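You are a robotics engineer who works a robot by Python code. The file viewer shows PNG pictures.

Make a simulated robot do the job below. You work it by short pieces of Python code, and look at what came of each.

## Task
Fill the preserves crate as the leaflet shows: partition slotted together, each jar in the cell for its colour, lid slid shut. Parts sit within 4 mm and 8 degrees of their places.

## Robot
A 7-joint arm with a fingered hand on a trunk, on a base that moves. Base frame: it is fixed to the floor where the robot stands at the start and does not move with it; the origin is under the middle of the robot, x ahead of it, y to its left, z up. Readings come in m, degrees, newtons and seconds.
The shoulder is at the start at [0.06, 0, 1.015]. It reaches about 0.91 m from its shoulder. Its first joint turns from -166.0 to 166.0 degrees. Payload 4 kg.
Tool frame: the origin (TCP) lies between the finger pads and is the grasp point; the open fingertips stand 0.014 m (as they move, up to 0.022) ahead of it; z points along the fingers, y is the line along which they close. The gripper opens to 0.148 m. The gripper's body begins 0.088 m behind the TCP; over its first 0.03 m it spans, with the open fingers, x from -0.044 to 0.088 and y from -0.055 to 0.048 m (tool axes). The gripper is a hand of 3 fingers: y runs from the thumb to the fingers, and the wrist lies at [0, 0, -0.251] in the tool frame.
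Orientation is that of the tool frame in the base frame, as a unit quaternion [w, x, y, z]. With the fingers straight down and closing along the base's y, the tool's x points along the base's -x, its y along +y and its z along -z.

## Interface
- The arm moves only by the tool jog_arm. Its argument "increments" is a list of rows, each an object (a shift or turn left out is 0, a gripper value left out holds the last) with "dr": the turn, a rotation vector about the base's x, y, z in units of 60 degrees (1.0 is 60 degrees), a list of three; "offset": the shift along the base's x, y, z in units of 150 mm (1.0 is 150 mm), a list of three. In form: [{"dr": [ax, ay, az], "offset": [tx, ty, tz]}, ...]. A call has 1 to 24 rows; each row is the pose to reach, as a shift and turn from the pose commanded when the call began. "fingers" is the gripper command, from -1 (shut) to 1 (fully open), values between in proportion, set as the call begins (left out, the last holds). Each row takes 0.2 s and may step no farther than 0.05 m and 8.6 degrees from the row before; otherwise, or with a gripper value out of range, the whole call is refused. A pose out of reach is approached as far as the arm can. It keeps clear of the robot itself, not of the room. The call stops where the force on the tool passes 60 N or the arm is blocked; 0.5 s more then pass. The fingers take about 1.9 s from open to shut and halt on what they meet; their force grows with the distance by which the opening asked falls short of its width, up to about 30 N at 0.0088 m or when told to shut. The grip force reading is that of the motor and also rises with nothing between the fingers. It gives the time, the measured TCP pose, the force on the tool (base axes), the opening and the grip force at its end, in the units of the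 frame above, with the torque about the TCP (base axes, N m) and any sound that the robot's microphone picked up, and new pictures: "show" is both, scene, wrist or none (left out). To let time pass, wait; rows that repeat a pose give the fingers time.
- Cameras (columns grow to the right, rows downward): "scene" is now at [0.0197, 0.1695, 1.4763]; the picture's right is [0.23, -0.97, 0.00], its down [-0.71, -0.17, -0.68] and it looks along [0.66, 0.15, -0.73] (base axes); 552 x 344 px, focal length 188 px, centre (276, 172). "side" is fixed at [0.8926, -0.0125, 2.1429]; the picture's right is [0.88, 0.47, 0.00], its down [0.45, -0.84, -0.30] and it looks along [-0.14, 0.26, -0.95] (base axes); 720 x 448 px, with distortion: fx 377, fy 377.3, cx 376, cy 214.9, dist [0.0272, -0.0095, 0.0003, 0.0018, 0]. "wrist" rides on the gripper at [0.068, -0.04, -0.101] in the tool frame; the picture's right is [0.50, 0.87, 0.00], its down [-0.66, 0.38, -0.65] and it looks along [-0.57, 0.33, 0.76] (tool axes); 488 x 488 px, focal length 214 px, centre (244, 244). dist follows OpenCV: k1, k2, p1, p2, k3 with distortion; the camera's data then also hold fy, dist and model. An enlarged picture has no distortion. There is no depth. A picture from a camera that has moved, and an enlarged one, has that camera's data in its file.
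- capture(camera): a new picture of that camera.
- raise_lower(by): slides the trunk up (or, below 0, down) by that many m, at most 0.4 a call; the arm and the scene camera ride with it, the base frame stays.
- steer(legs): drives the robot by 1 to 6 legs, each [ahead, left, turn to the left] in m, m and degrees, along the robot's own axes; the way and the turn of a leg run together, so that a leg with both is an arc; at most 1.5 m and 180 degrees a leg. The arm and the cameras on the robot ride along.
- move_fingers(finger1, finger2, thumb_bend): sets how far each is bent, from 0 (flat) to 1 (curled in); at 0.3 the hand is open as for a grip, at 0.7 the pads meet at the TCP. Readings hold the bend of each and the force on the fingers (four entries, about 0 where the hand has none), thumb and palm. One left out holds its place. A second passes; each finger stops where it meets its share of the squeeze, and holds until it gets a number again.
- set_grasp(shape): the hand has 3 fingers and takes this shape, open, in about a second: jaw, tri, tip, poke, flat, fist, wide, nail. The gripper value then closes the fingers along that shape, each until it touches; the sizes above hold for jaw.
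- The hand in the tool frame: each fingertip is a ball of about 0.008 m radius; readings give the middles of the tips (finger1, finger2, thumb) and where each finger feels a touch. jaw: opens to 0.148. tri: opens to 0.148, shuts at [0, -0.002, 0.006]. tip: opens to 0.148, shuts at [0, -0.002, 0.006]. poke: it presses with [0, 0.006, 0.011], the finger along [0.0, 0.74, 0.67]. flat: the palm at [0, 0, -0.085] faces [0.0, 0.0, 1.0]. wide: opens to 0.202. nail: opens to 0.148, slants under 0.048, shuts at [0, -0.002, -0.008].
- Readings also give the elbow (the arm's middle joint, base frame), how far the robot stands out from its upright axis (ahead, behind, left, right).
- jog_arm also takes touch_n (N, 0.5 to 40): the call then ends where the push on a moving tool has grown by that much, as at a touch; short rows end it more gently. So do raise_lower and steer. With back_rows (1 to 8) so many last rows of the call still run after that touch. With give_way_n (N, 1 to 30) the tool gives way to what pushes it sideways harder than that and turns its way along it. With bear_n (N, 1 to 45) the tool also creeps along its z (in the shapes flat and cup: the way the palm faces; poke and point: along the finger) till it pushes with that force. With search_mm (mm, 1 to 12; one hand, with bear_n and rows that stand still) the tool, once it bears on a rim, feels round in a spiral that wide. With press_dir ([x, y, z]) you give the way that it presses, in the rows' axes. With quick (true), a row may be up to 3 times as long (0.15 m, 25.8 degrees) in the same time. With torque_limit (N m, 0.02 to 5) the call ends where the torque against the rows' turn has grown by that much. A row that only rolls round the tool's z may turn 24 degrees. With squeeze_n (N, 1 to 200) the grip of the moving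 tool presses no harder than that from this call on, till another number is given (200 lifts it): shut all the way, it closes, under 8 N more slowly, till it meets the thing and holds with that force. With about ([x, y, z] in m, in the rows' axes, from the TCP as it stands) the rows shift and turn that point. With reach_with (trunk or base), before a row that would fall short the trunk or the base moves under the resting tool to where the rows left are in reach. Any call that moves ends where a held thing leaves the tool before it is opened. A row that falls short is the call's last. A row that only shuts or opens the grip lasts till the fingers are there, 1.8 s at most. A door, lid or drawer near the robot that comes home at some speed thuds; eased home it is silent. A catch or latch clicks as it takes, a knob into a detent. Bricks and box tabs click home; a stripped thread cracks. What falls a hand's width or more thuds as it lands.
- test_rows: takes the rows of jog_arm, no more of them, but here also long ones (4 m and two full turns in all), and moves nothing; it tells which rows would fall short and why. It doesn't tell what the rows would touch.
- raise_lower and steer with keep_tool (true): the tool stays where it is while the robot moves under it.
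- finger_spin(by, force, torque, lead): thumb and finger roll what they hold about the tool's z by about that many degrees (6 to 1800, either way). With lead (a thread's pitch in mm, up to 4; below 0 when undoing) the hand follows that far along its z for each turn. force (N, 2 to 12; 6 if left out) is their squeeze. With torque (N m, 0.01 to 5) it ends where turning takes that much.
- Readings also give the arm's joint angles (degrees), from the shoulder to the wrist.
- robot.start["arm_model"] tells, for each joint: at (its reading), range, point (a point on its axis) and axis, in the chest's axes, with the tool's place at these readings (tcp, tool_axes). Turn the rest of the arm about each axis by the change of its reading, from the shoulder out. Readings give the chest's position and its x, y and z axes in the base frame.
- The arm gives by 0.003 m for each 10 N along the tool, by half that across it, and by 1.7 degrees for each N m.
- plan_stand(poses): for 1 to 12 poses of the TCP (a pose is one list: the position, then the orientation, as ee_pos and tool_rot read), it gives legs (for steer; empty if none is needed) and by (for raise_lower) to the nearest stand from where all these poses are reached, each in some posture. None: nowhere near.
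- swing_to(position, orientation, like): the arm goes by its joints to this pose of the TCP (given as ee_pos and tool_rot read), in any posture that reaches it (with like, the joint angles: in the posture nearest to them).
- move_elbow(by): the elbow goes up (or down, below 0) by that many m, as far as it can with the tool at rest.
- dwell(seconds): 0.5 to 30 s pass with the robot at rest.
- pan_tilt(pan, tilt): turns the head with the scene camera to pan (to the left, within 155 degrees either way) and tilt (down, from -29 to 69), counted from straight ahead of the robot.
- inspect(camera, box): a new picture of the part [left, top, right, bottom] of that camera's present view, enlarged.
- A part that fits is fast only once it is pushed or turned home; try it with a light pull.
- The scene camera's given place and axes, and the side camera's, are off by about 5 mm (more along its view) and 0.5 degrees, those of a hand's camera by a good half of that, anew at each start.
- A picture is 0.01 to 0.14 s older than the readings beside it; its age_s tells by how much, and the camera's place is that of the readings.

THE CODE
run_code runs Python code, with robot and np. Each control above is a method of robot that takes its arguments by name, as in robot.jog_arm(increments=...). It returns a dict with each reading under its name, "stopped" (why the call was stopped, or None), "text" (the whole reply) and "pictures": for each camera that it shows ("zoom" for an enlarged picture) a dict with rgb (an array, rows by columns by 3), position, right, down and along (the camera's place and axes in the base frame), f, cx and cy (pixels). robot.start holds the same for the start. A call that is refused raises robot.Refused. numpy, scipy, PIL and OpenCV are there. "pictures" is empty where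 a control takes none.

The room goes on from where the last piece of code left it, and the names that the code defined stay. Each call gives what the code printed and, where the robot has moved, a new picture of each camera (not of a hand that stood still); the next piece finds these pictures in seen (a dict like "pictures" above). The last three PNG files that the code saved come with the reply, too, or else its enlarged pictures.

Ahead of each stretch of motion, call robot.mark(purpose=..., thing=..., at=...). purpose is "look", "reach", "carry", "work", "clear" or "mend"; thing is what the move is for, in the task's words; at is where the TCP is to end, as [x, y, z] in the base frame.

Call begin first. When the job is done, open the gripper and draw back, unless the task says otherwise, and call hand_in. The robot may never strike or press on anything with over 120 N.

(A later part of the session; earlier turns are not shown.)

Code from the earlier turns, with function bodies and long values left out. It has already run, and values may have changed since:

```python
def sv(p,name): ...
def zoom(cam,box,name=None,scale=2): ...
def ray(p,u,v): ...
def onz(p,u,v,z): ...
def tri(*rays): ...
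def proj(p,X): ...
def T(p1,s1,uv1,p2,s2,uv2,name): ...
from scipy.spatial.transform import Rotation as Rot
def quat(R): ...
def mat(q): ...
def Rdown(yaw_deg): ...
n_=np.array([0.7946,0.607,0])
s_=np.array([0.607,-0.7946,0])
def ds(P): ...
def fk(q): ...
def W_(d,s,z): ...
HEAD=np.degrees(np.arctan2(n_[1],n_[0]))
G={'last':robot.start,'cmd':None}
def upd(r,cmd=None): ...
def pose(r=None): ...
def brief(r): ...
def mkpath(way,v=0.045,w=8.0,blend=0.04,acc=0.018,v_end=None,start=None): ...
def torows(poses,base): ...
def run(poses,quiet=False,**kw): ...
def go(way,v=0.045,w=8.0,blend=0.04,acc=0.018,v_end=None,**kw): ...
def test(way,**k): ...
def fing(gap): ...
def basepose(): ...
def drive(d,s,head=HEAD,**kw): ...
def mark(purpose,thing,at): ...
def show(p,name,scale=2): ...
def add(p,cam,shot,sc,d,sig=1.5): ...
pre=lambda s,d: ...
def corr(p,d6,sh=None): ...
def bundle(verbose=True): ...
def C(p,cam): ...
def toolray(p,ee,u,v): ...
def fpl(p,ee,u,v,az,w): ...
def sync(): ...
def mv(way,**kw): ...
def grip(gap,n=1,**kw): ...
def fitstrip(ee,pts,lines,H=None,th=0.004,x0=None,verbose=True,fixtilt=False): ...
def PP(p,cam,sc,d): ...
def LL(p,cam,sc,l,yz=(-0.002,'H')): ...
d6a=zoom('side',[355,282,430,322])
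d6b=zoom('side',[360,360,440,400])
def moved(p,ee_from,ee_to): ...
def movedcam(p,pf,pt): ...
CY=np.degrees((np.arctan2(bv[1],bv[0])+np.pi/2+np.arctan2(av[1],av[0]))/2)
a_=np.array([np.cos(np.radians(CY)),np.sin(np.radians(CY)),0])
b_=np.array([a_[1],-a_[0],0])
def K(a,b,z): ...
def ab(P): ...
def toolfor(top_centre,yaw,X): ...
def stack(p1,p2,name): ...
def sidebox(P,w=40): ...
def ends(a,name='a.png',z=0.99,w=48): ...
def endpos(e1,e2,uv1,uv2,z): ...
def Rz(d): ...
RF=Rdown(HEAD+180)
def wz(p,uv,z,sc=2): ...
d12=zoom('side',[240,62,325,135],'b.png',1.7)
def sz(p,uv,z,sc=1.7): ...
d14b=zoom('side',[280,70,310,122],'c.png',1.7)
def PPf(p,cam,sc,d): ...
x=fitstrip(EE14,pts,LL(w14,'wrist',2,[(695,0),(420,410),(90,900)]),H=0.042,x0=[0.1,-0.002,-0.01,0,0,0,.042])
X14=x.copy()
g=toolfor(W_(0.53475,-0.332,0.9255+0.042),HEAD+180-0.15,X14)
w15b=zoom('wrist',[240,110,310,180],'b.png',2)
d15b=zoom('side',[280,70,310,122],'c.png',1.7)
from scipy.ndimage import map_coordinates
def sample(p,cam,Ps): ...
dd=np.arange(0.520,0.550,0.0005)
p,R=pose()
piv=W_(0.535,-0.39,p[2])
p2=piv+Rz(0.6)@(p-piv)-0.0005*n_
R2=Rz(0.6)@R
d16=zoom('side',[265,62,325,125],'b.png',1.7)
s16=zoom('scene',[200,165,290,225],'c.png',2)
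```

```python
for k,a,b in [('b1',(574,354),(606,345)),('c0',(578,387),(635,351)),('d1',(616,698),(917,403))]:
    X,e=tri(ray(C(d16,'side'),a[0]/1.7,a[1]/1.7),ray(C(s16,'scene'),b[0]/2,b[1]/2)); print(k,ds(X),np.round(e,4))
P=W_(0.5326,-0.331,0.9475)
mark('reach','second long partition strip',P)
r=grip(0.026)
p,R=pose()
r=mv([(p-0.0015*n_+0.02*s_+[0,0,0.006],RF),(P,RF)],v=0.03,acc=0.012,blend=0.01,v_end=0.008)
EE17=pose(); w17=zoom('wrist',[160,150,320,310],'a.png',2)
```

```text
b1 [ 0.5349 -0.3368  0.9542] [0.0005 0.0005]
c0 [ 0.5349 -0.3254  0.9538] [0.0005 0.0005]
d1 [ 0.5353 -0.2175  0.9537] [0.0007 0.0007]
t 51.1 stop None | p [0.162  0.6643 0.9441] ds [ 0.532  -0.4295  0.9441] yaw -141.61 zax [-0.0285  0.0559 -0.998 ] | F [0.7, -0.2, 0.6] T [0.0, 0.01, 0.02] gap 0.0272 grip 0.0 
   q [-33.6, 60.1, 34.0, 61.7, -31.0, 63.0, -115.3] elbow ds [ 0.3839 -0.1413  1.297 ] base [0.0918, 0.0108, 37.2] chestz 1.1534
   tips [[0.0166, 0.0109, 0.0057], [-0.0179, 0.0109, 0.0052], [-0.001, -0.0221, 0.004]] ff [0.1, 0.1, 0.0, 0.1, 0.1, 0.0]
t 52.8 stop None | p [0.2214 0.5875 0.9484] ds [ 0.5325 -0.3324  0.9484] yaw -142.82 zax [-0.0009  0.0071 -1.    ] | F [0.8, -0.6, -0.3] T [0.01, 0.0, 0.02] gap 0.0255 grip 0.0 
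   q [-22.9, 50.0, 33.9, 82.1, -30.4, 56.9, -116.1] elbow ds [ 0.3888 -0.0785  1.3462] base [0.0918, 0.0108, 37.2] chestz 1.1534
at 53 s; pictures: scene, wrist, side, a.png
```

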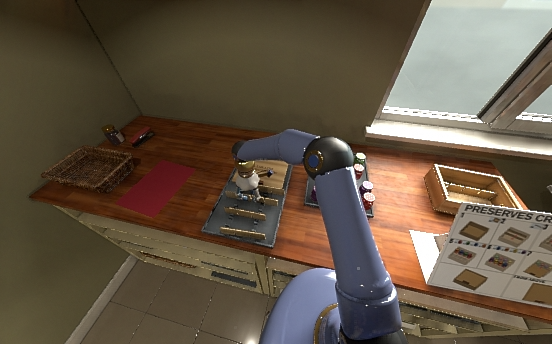

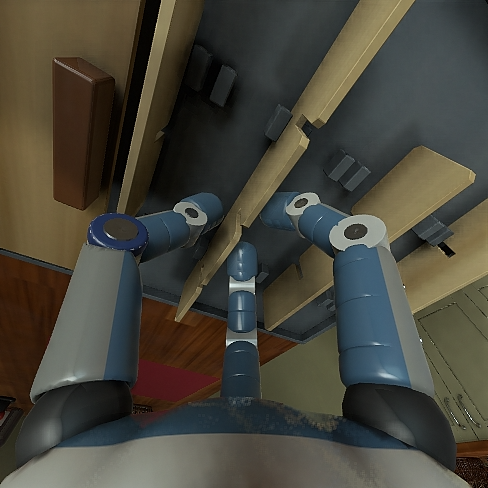

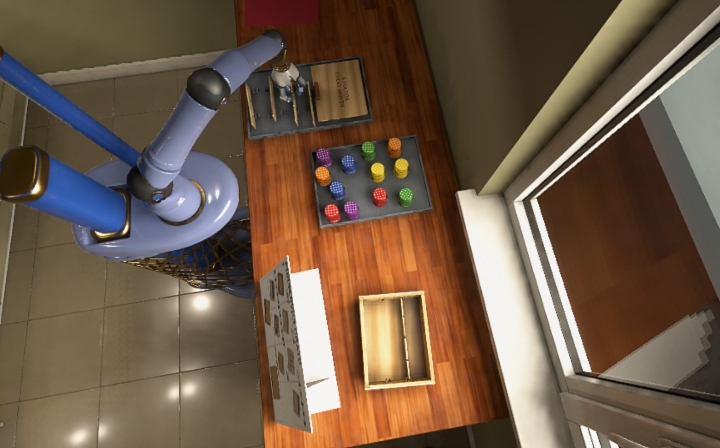

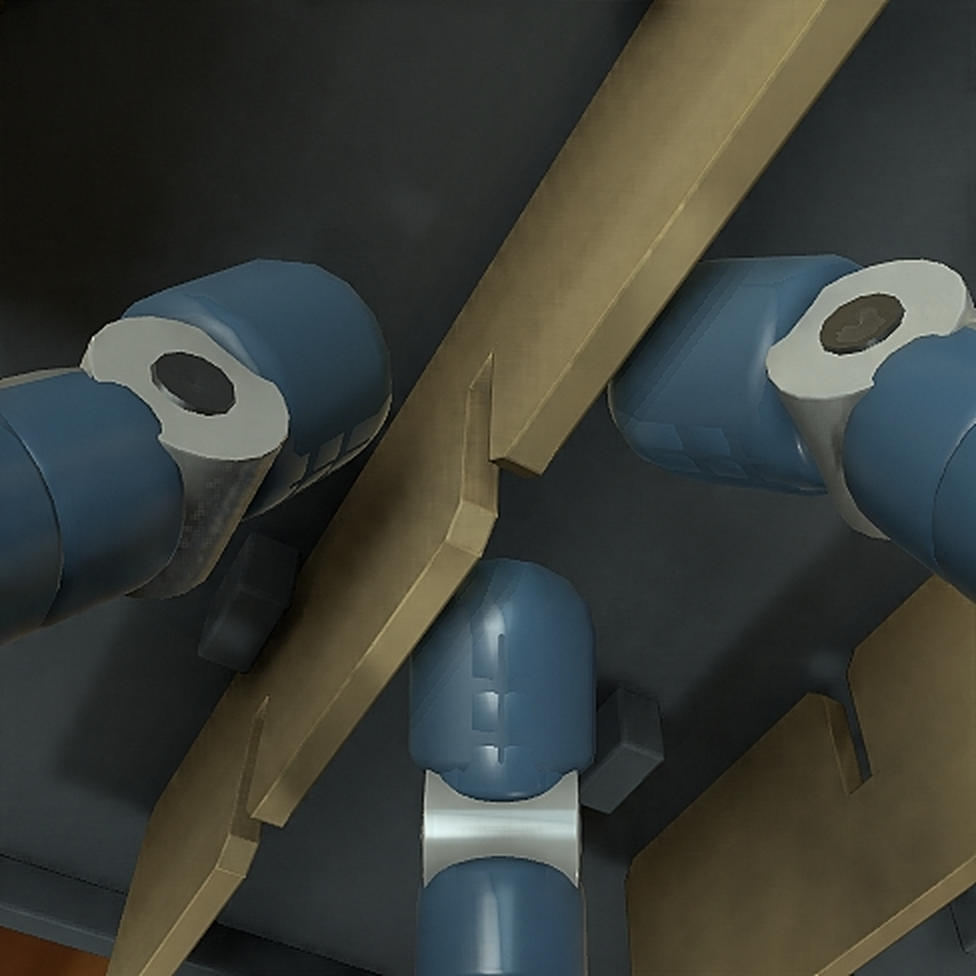

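```python
r=grip(0,n=3,squeeze_n=22)
p,R=pose()
mark('carry','second long partition strip',K(-0.032,0,0.951))
r=mv([(p+[0,0,0.10],R),(W_(0.712,0.02,1.052),Rdown(CY+180))],blend=0.06,acc=0.012)
EE18=pose()
w18a=zoom('wrist',[160,150,320,310],'a.png',2)
w18b=zoom('wrist',[230,0,470,240],'b.png',2)
w18d=zoom('wrist',[130,255,250,400],'c.png',2)
```

```text
t 54.5 stop None | p [0.2214 0.588  0.9489] ds [ 0.5328 -0.3328  0.9489] yaw -142.72 zax [-0.0027  0.0036 -1.    ] | F [-0.1, -0.2, 0.0] T [-0.02, 0.04, -0.01] gap 0.0021 grip 15.7 
   q [-22.9, 50.0, 33.9, 81.9, -30.4, 57.2, -116.1] elbow ds [ 0.391  -0.0784  1.3466] base [0.0918, 0.0108, 37.2] chestz 1.1534
   tips [[0.0051, 0.0047, 0.0043], [-0.0057, 0.0041, 0.0055], [0.0005, -0.0065, 0.0047]] ff [0.0, 0.0, 0.1, 0.0, 15.7, 0.0]
t 57.9 stop None | p [0.5779 0.4131 1.0532] ds [0.71   0.0225 1.0532] yaw -147.13 zax [ 0.0045 -0.0002 -1.    ] | F [0.9, 0.4, -1.2] T [0.01, -0.03, -0.01] gap 0.0016 grip 15.2 
   q [15.9, 46.0, 34.0, 67.9, -25.1, 73.0, -158.5] elbow ds [0.402  0.1005 1.3648] base [0.0918, 0.0108, 37.2] chestz 1.1534
at 58 s; pictures: scene, wrist, side, a.png, b.png, c.png
```

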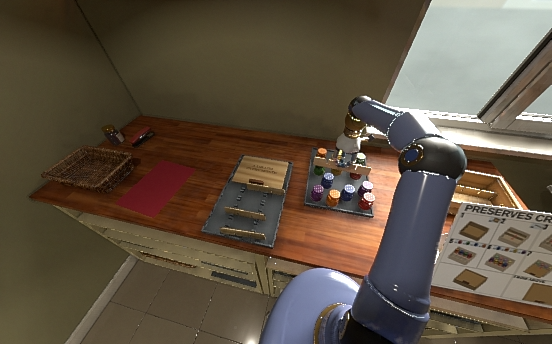

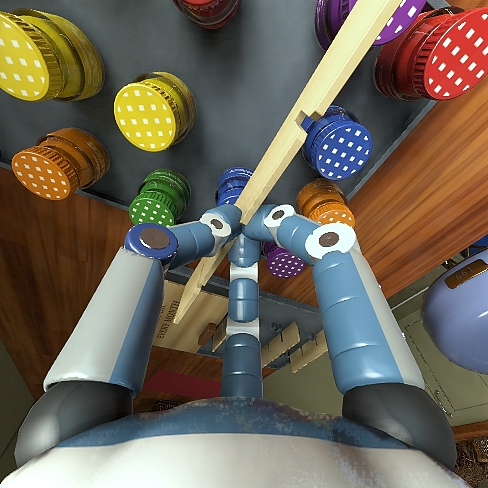

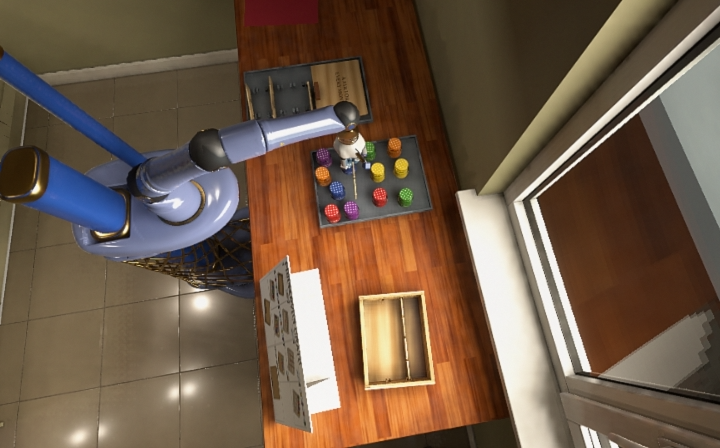

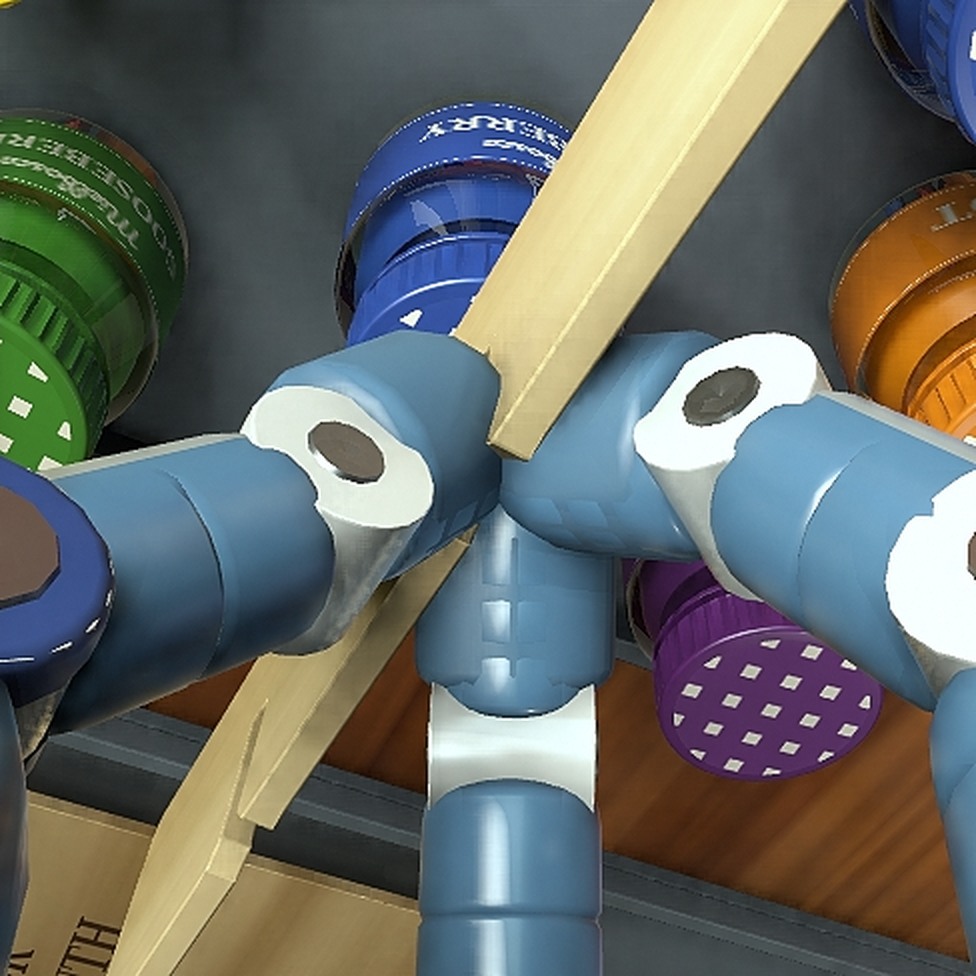

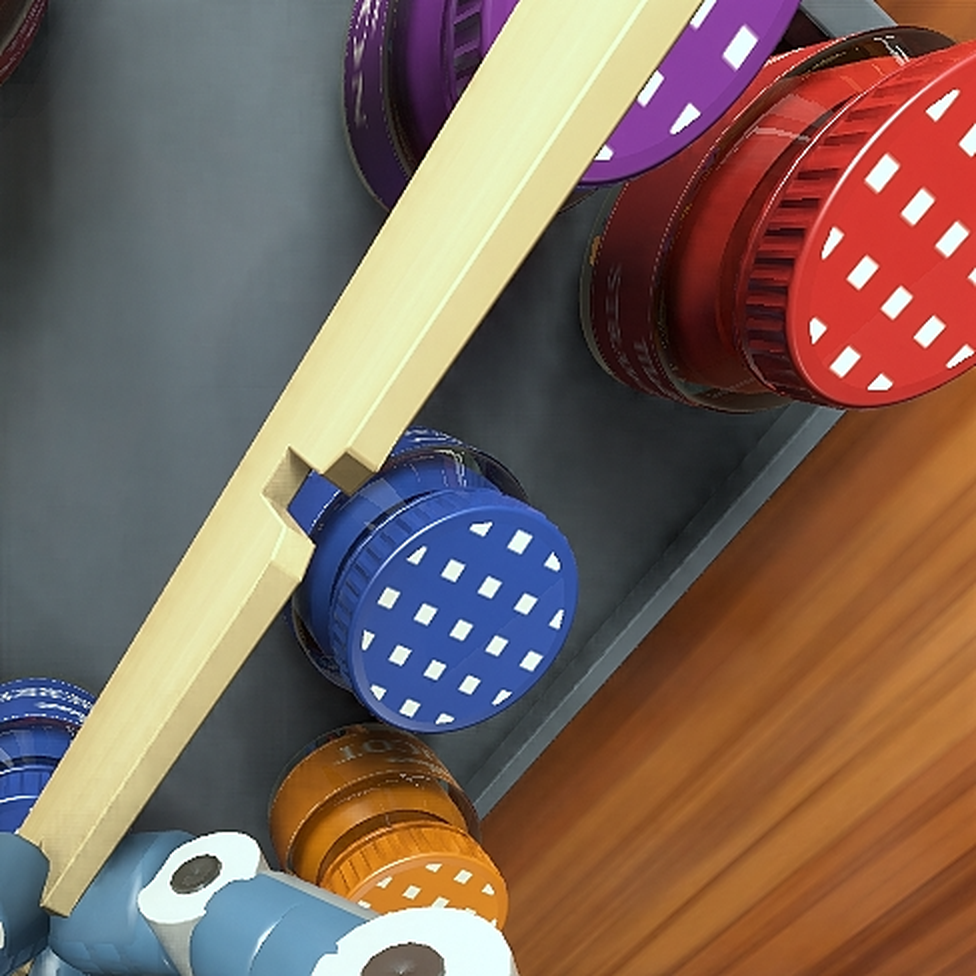

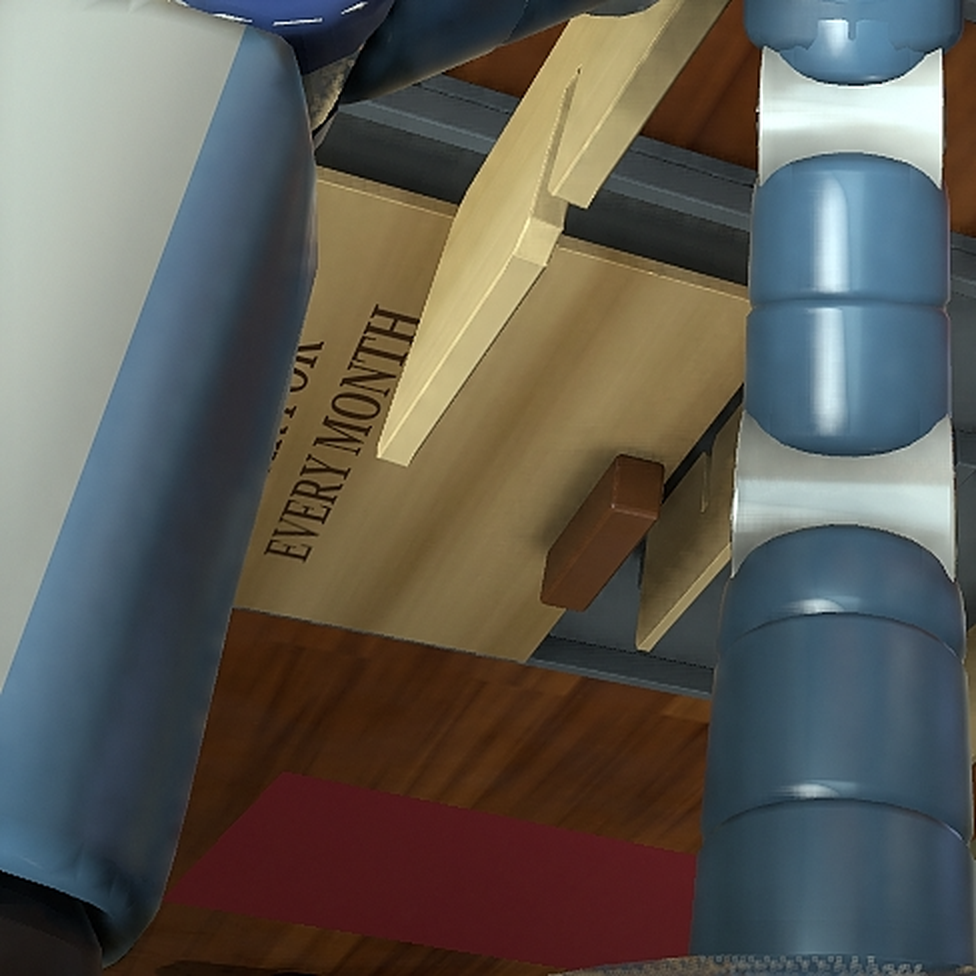

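```python
x=fitstrip(EE18,PP(w18b,'wrist',2,dict(a1=(362,460),b0=(288,568)))+PP(w18a,'wrist',2,dict(b1=(513,452)))+PP(w18d,'wrist',2,dict(c1=(571,202),d0=(529,262),d1=(394,461))),LL(w18b,'wrist',2,[(520,0),(300,365),(20,830)])+LL(w18d,'wrist',2,[(565,28),(470,188)]),H=0.042)
add(w18a,'wrist',18,2,dict(purpleA=(778,704)),2); add(w18b,'wrist',18,2,dict(blueB=(461,629)),2)
w18f=robot.capture(camera='wrist')['pictures']['wrist']; w18j=zoom('wrist',[0,0,240,240]); w18k=zoom('wrist',[160,250,360,400])
r=drive(0.09,0.60)
EE19=pose()
e1,e2=ends(-0.03,z=1.02)
w19a=zoom('wrist',[160,150,320,310],'b.png',2)
show(w18j,'c.png')
```

```text
strip t [ 1.2242 -2.8387 -6.1719] rot deg [-2.9357 -0.5187 -0.767 ] H 0.042 rms px 0.5368465836374017
t 61.4 stop None | p [ 0.9168 -0.0153  1.0522] ds [0.7192 0.5687 1.0522] yaw -147.49 zax [ 0.0025 -0.0037 -1.    ] | F [-0.1, 1.0, -0.2] T [0.0, 0.03, 0.0] gap 0.0016 grip 15.6 
   q [15.8, 46.1, 34.0, 67.9, -25.2, 73.0, -158.4] elbow ds [0.4115 0.6434 1.365 ] base [0.43, -0.4115, 37.0] chestz 1.1542
   base ds [0.0919 0.588  0.    ] chest ds [0.0906 0.5895 1.1542]
at 61 s; pictures: scene, wrist, side, a.png, b.png, c.png
```

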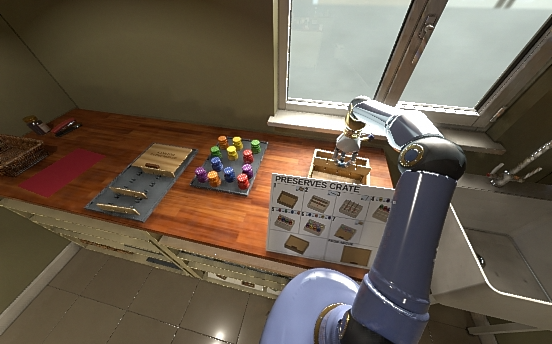

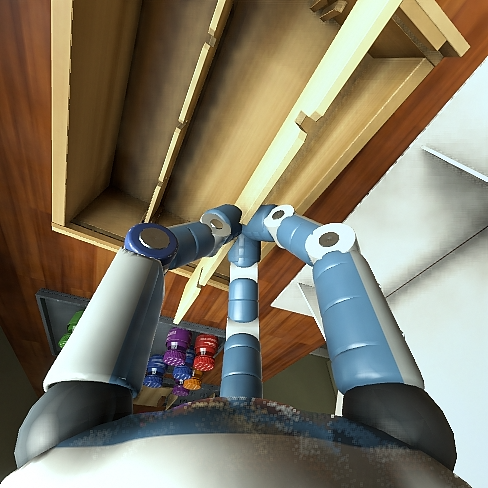

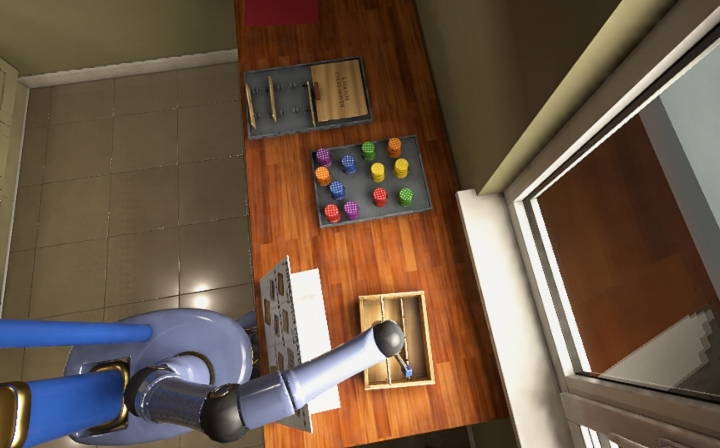

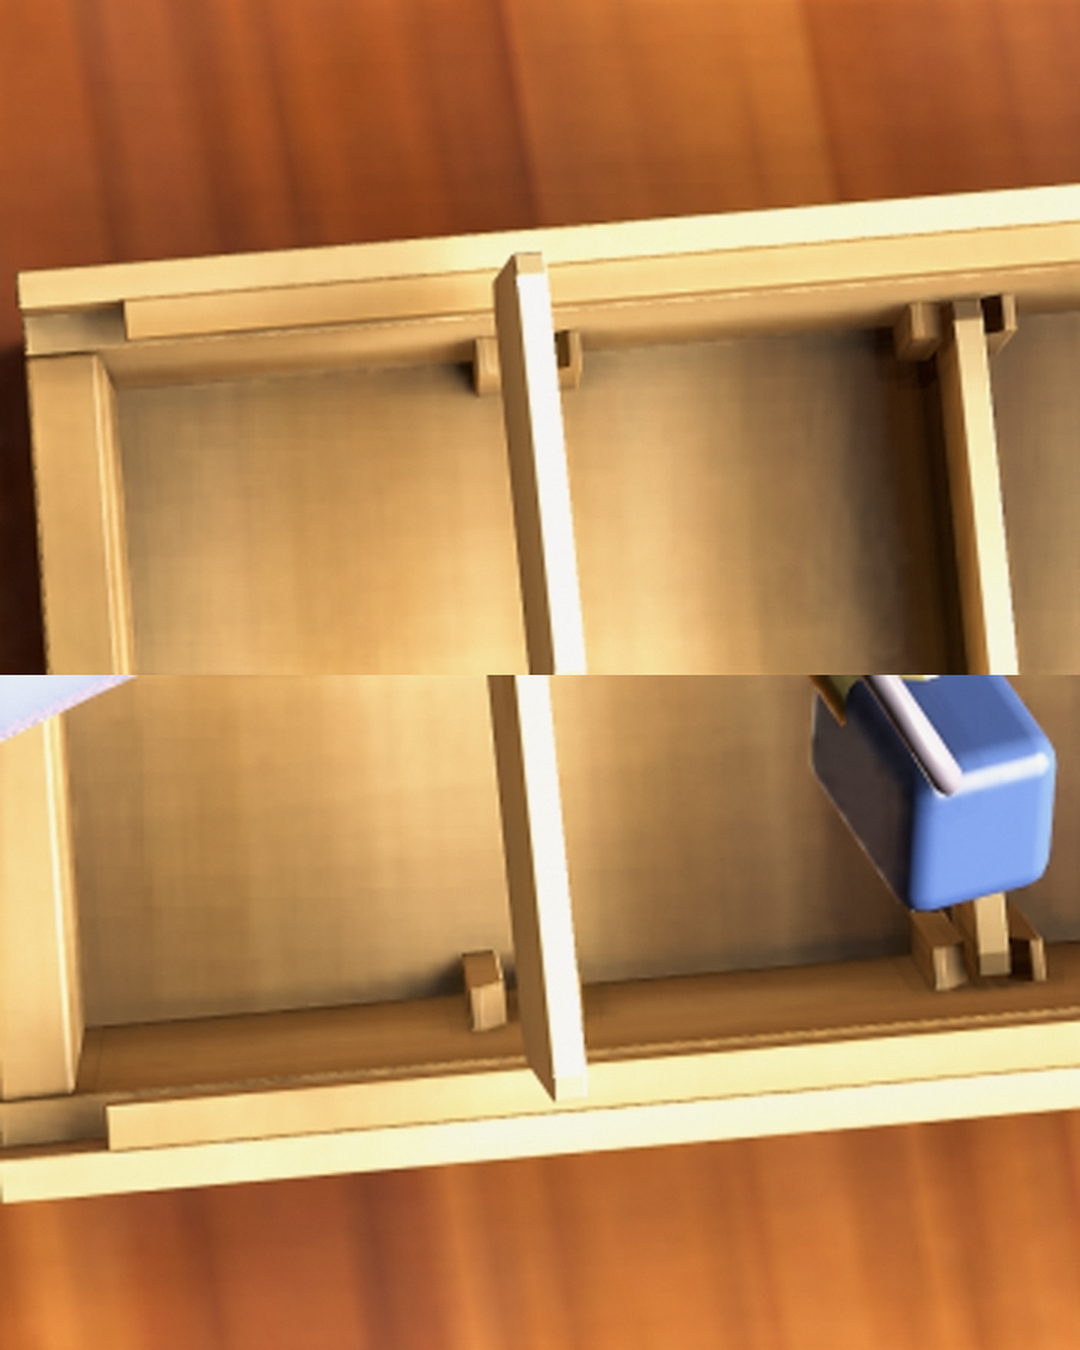

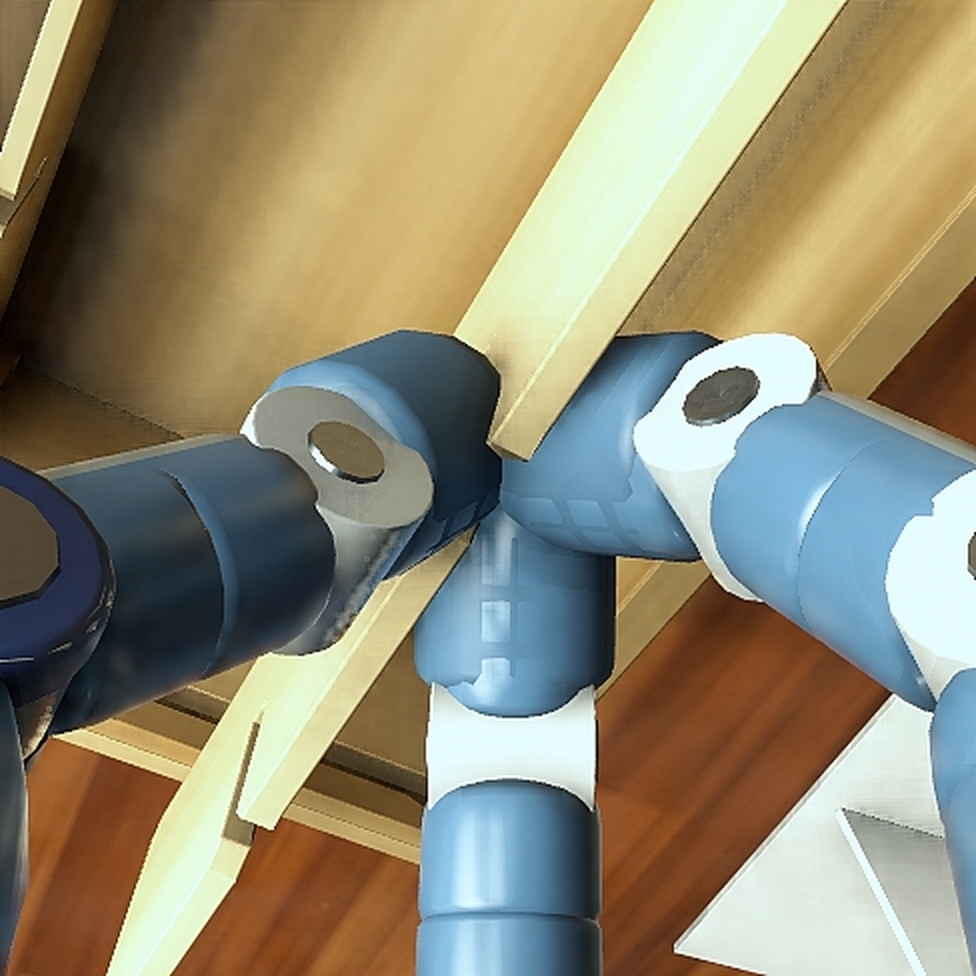

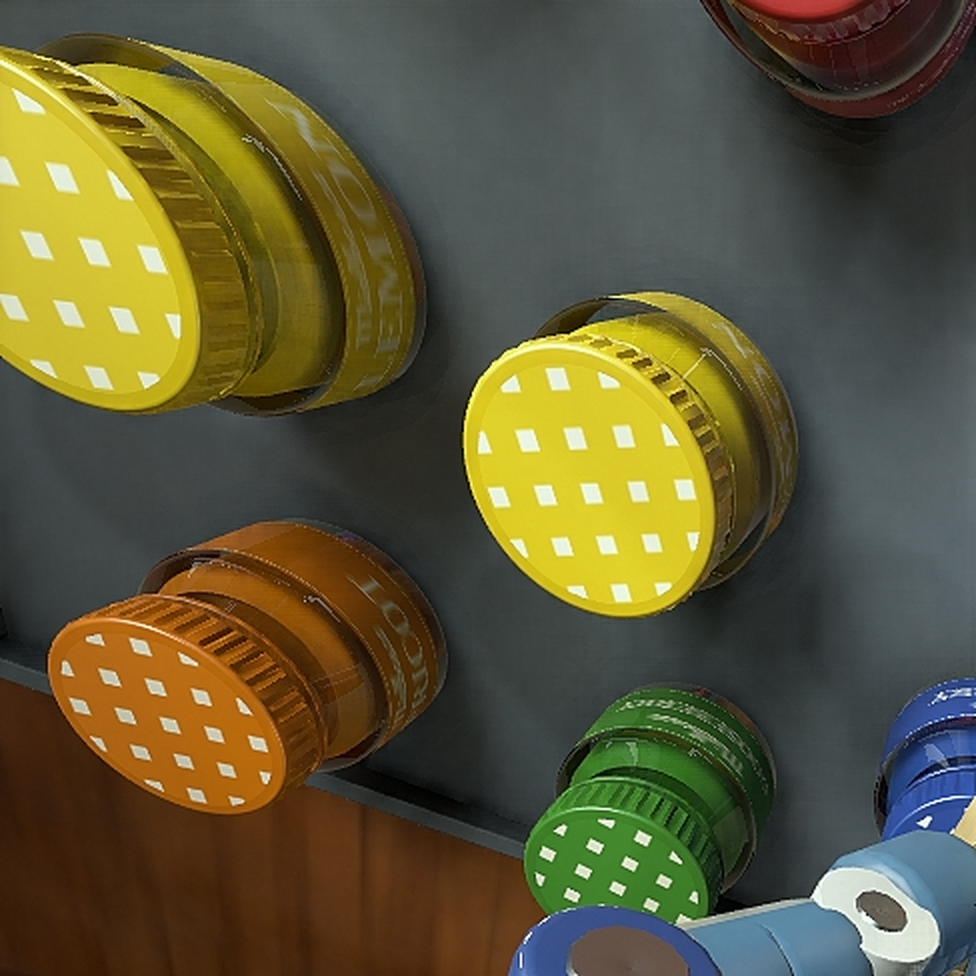

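```python
add(w18j,'wrist',18,2,dict(yellowA=(592,493),orangeB=(171,725),yellowB=(37,245),greenA=(619,888)),2)
w19=robot.capture(camera='wrist')['pictures']['wrist']
mvp=lambda p: movedcam(p,None,w19)
pts=PP(mvp(w18b),'wrist',2,dict(a1=(362,460),b0=(288,568)))+PP(w19a,'wrist',2,dict(b1=(513,452)))+PP(mvp(w18d),'wrist',2,dict(c1=(571,202),d0=(529,262),d1=(394,461)))
lines=LL(mvp(w18b),'wrist',2,[(520,0),(300,365),(20,830)])+LL(mvp(w18d),'wrist',2,[(565,28),(470,188)])
x=fitstrip(EE19,pts,lines,H=0.042)
Rs=EE19[1]@Rot.from_rotvec(x[3:6]).as_matrix(); ts=EE19[0]+EE19[1]@x[:3]
for u in (-0.117,0.117): print(u,'top',ab(ts+Rs@[u,0,0.002])*1000,'bottom',ab(ts+Rs@[u,0,0.042])*1000)
endpos(e1,e2,(528,252),(571,1099),ts[2]-0.002)
endpos(e1,e2,(495,283),(525,1055),ts[2]-0.040)
x=fitstrip(EE19,pts+PP(e1,'side',1.5,dict(d1=(531,274)))+PP(e2,'side',1.5,dict(a0=(569,1077-675))),lines+LL(e1,'side',1.5,[(497,310),(528,670)],yz=(0.002,'H'))+LL(e2,'side',1.5,[(488,2),(523,360)],yz=(0.002,'H')),H=0.042)
X19=x
```

```text
strip t [ 1.2273 -3.4953 -6.6294] rot deg [-2.6488 -0.5442 -0.6927] H 0.042 rms px 0.5368465836373287
-0.117 top [ -32.8938 -120.275  1057.4581] bottom [ -34.7378 -120.4652 1017.5011]
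0.117 top [ -30.1273  113.7053 1056.217 ] bottom [ -31.9713  113.5152 1016.26  ]
L [ -31.7728 -119.1368 1056.8354] R [ -28.5734  114.7468 1056.8354] mid [-30.1731  -2.195 ] yaw err deg 0.7837668107273028 len 0.23390555397568408
L [ -35.5903 -119.0778 1018.8354] R [ -32.7869  113.9987 1018.8354] mid [-34.1886  -2.5395] yaw err deg 0.6891448817807405 len 0.23309331994512666
strip t [ 1.9337 -4.2586 -8.4355] rot deg [-2.6242  0.376  -0.8093] H 0.042 rms px 1.9028606264932513
at 61 s; pictures: none, as the robot has not moved
```

```python
print(ab(onz(C(d6a,'side'),509/2,440/2,0.9144)), ab(onz(C(d6b,'side'),501/2,425/2,0.9144)))
def Rab(a_deg=0,b_deg=0,z_deg=0): return Rot.from_rotvec(np.radians(a_deg*a_+b_deg*b_+z_deg*np.array([0,0,1.]))).as_matrix()
def retarget(ts,Rs,tt,Rt):
    p,R=pose(); D=Rt@Rs.T; return tt+D@(p-ts),D@R
# strip frame now: same as target, turned by the measured errors
Rt=Rdown(CY+180); Rs=Rab(a_deg=0.2,b_deg=-2.8,z_deg=0.75)@Rt
print('check bottom offset',(Rs@[0,0,.038])@a_, 'ends z',(Rs@[0.117,0,0])[2])
g=retarget(K(-0.0302,-0.0022,1.0588),Rs,K(-0.0301,0,1.0425),Rt)
r=mv([g],v=0.01,w=3,acc=0.005)
e1,e2=ends(-0.03,z=1.0); EE20=pose()
```

```text
[-0.0303 -0.1128  0.9144] [-0.0311  0.1128  0.9144]
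check bottom offset -0.0018571024358452588 ends z -0.0004456462458983705
t 62.3 stop None | p [ 0.9181 -0.0166  1.0363] ds [0.7194 0.5705 1.0363] yaw -148.14 zax [ 0.0481  0.0167 -0.9987] | F [0.1, 0.2, -1.0] T [0.01, 0.01, 0.02] gap 0.0016 grip 15.0 
   q [16.6, 44.7, 33.4, 73.7, -26.3, 66.2, -156.3] elbow ds [0.405  0.6475 1.3697] base [0.4299, -0.4112, 37.0] chestz 1.1543
at 62 s; pictures: scene, wrist, side, a.png
```

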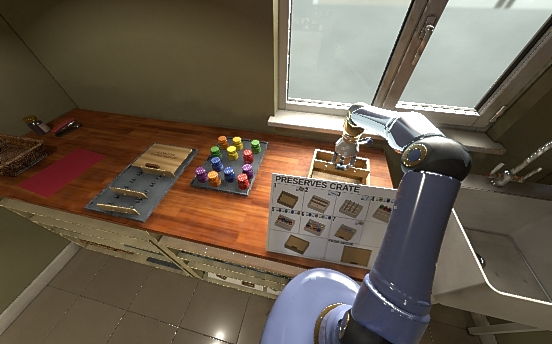

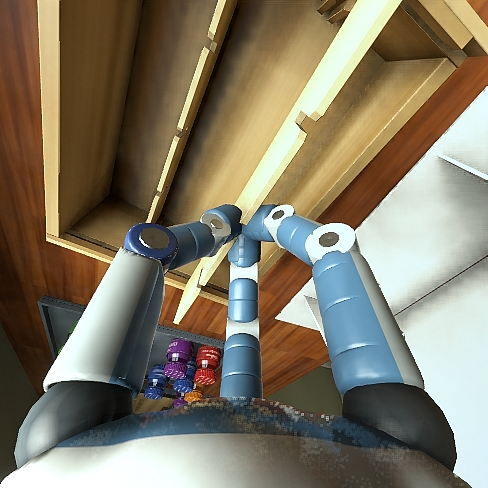

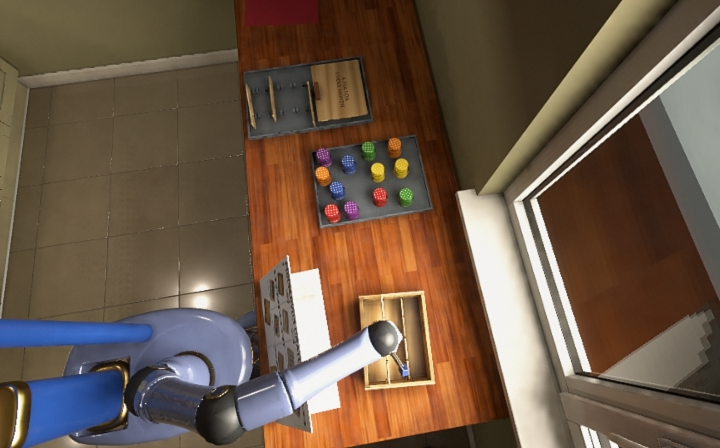

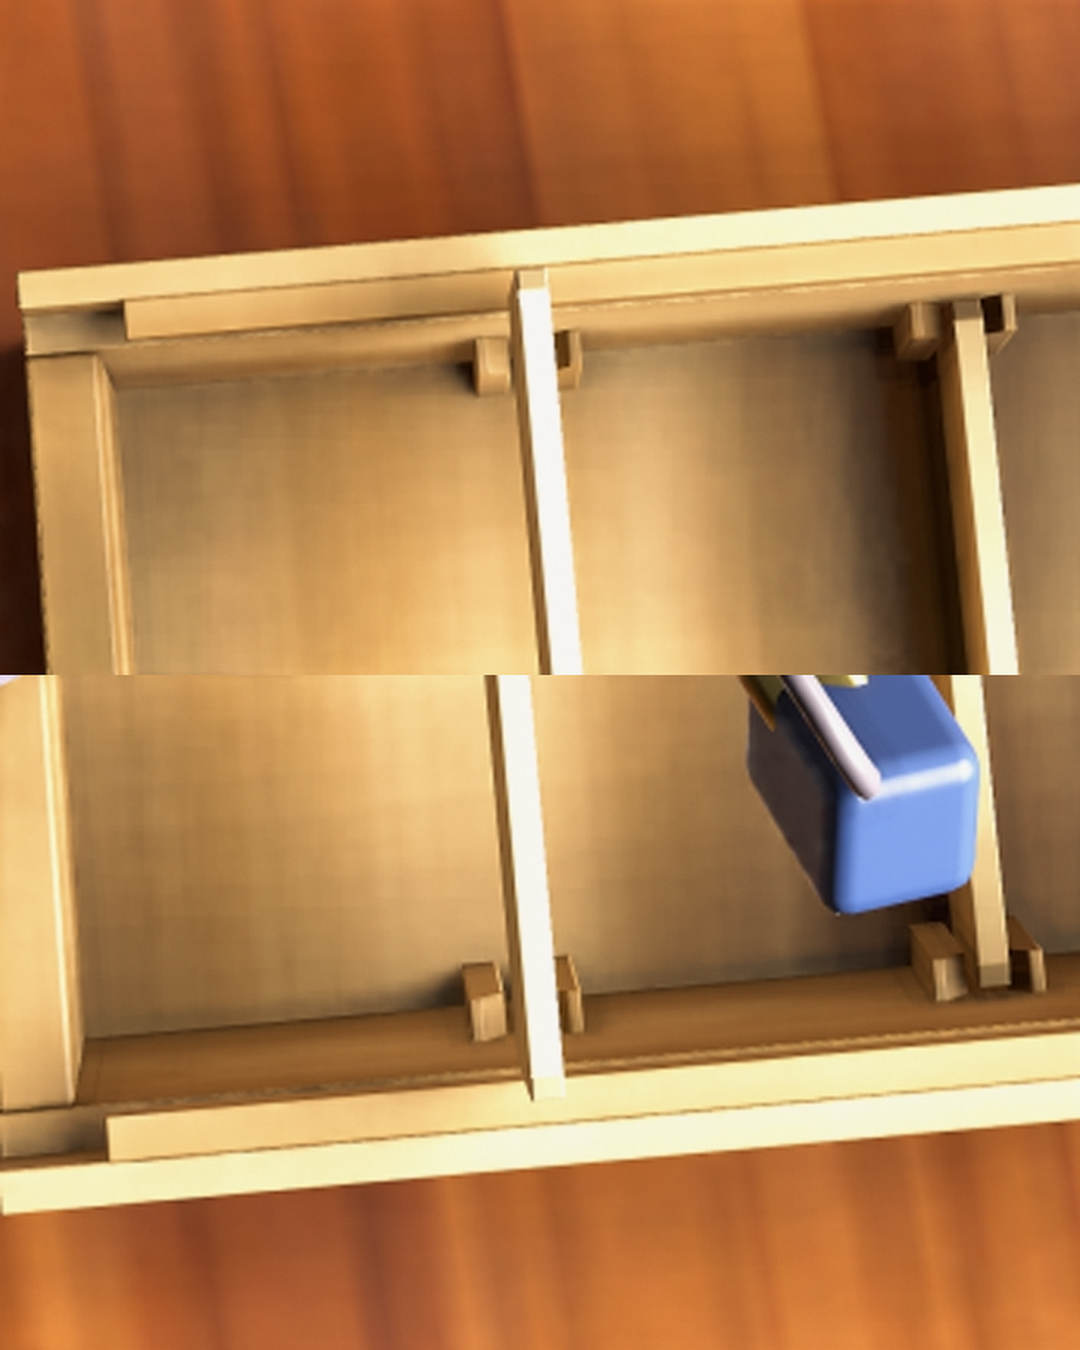

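```python
A,B=endpos(e1,e2,(531,269),(549,1098),1.041)
```

```text
L [ -31.2372 -118.4562 1041.    ] R [ -30.6836  115.1183 1041.    ] mid [-30.9604  -1.669 ] yaw err deg 0.13578976429334735 len 0.2335751837055759
at 62 s; pictures: none, as the robot has not moved
```

```python
p,R=pose(); p2=p+0.0018*b_+0.0006*a_
r=mv([(p2+[0,0,-0.001],R),(p2+[0,0,-0.034],R)],v=0.006,acc=0.0015,v_end=0.003,blend=0.001,touch_n=4)
e1,e2=ends(-0.03,z=0.98); EE21=pose()
```

```text
t 64.6 stop None | p [ 0.9204 -0.0184  1.0007] ds [0.7202 0.5733 1.0007] yaw -148.04 zax [ 0.0464  0.0177 -0.9988] | F [0.6, 0.2, 0.3] T [0.04, 0.03, -0.02] gap 0.001 grip 22.3 
   q [16.6, 47.0, 32.4, 75.6, -27.5, 62.2, -155.7] elbow ds [0.41   0.6491 1.3629] base [0.4299, -0.4113, 37.0] chestz 1.1542
at 65 s; pictures: scene, wrist, side, a.png
```

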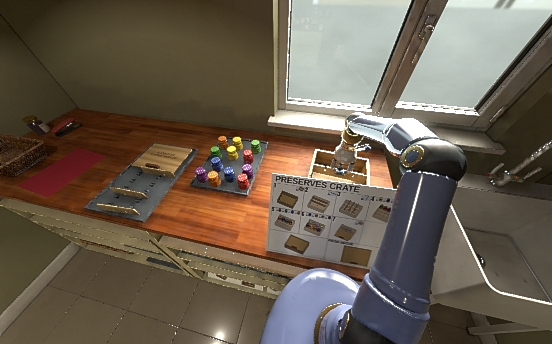

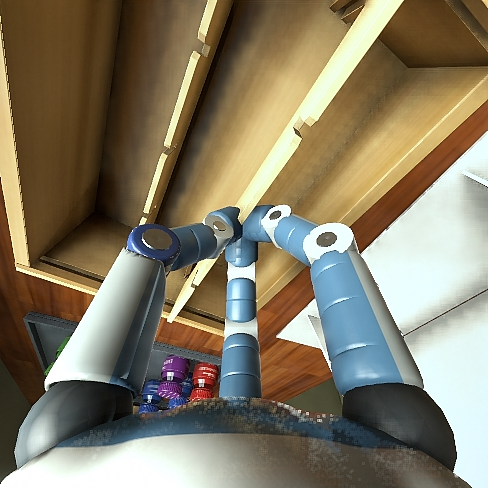

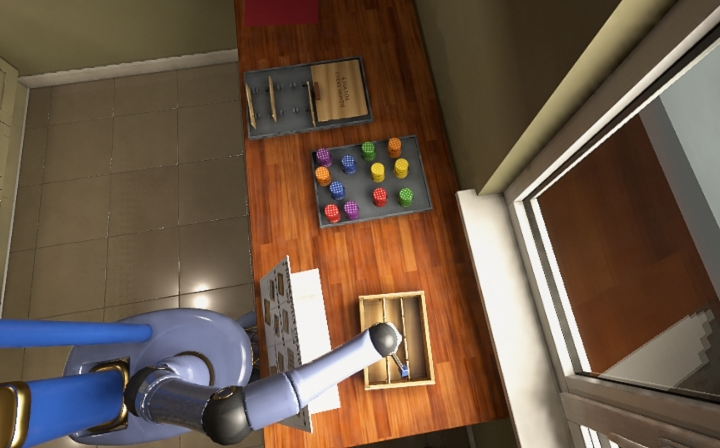

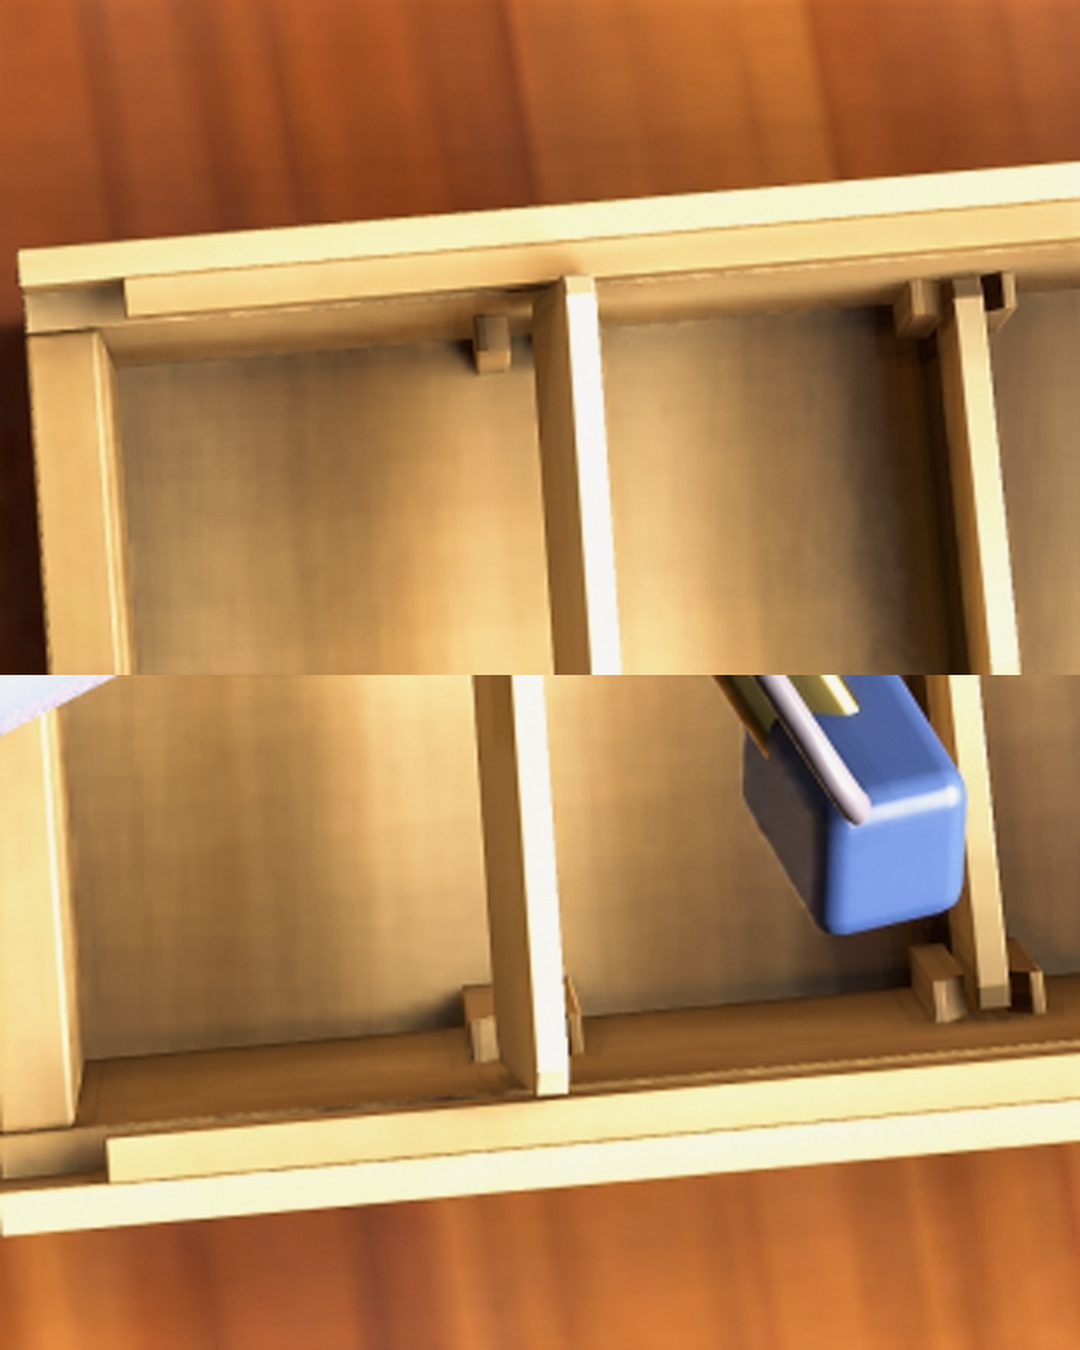

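```python
print(G['last']['fingertips'],G['last']['finger forces'],G['last'].get('touch'))
zt=EE21[0][2]+0.006
endpos(e1,e2,(579,277),(553,1094),zt-0.002)
endpos(e1,e2,(533,330),(498,1050),zt-0.042)
w21a=zoom('wrist',[160,150,320,310],'a.png',2)
w21b=zoom('wrist',[230,0,470,240],'b.png',2)
w21d=zoom('wrist',[130,255,250,400],'c.png',2)
```

```text
[[0.0054, 0.0028, 0.0019], [-0.0046, 0.0023, 0.0041], [-0.0007, -0.0043, 0.0048]] [0.0, 0.1, 0.0, 0.1, 63.7, 0.0] [None, None, [0.0003, -0.0056, 0.0048]]
L [ -24.4897 -117.3416 1004.7   ] R [ -29.1295  116.6236 1004.7   ] mid [-26.8096  -0.359 ] yaw err deg -1.1362360783710879 len 0.23401122245351427
L [ -30.2873 -114.2951  964.7   ] R [-34.7612 115.5978 964.7   ] mid [-32.5243   0.6513] yaw err deg -1.115004666740147 len 0.22993647759436087
at 65 s; pictures: a.png, b.png, c.png
```

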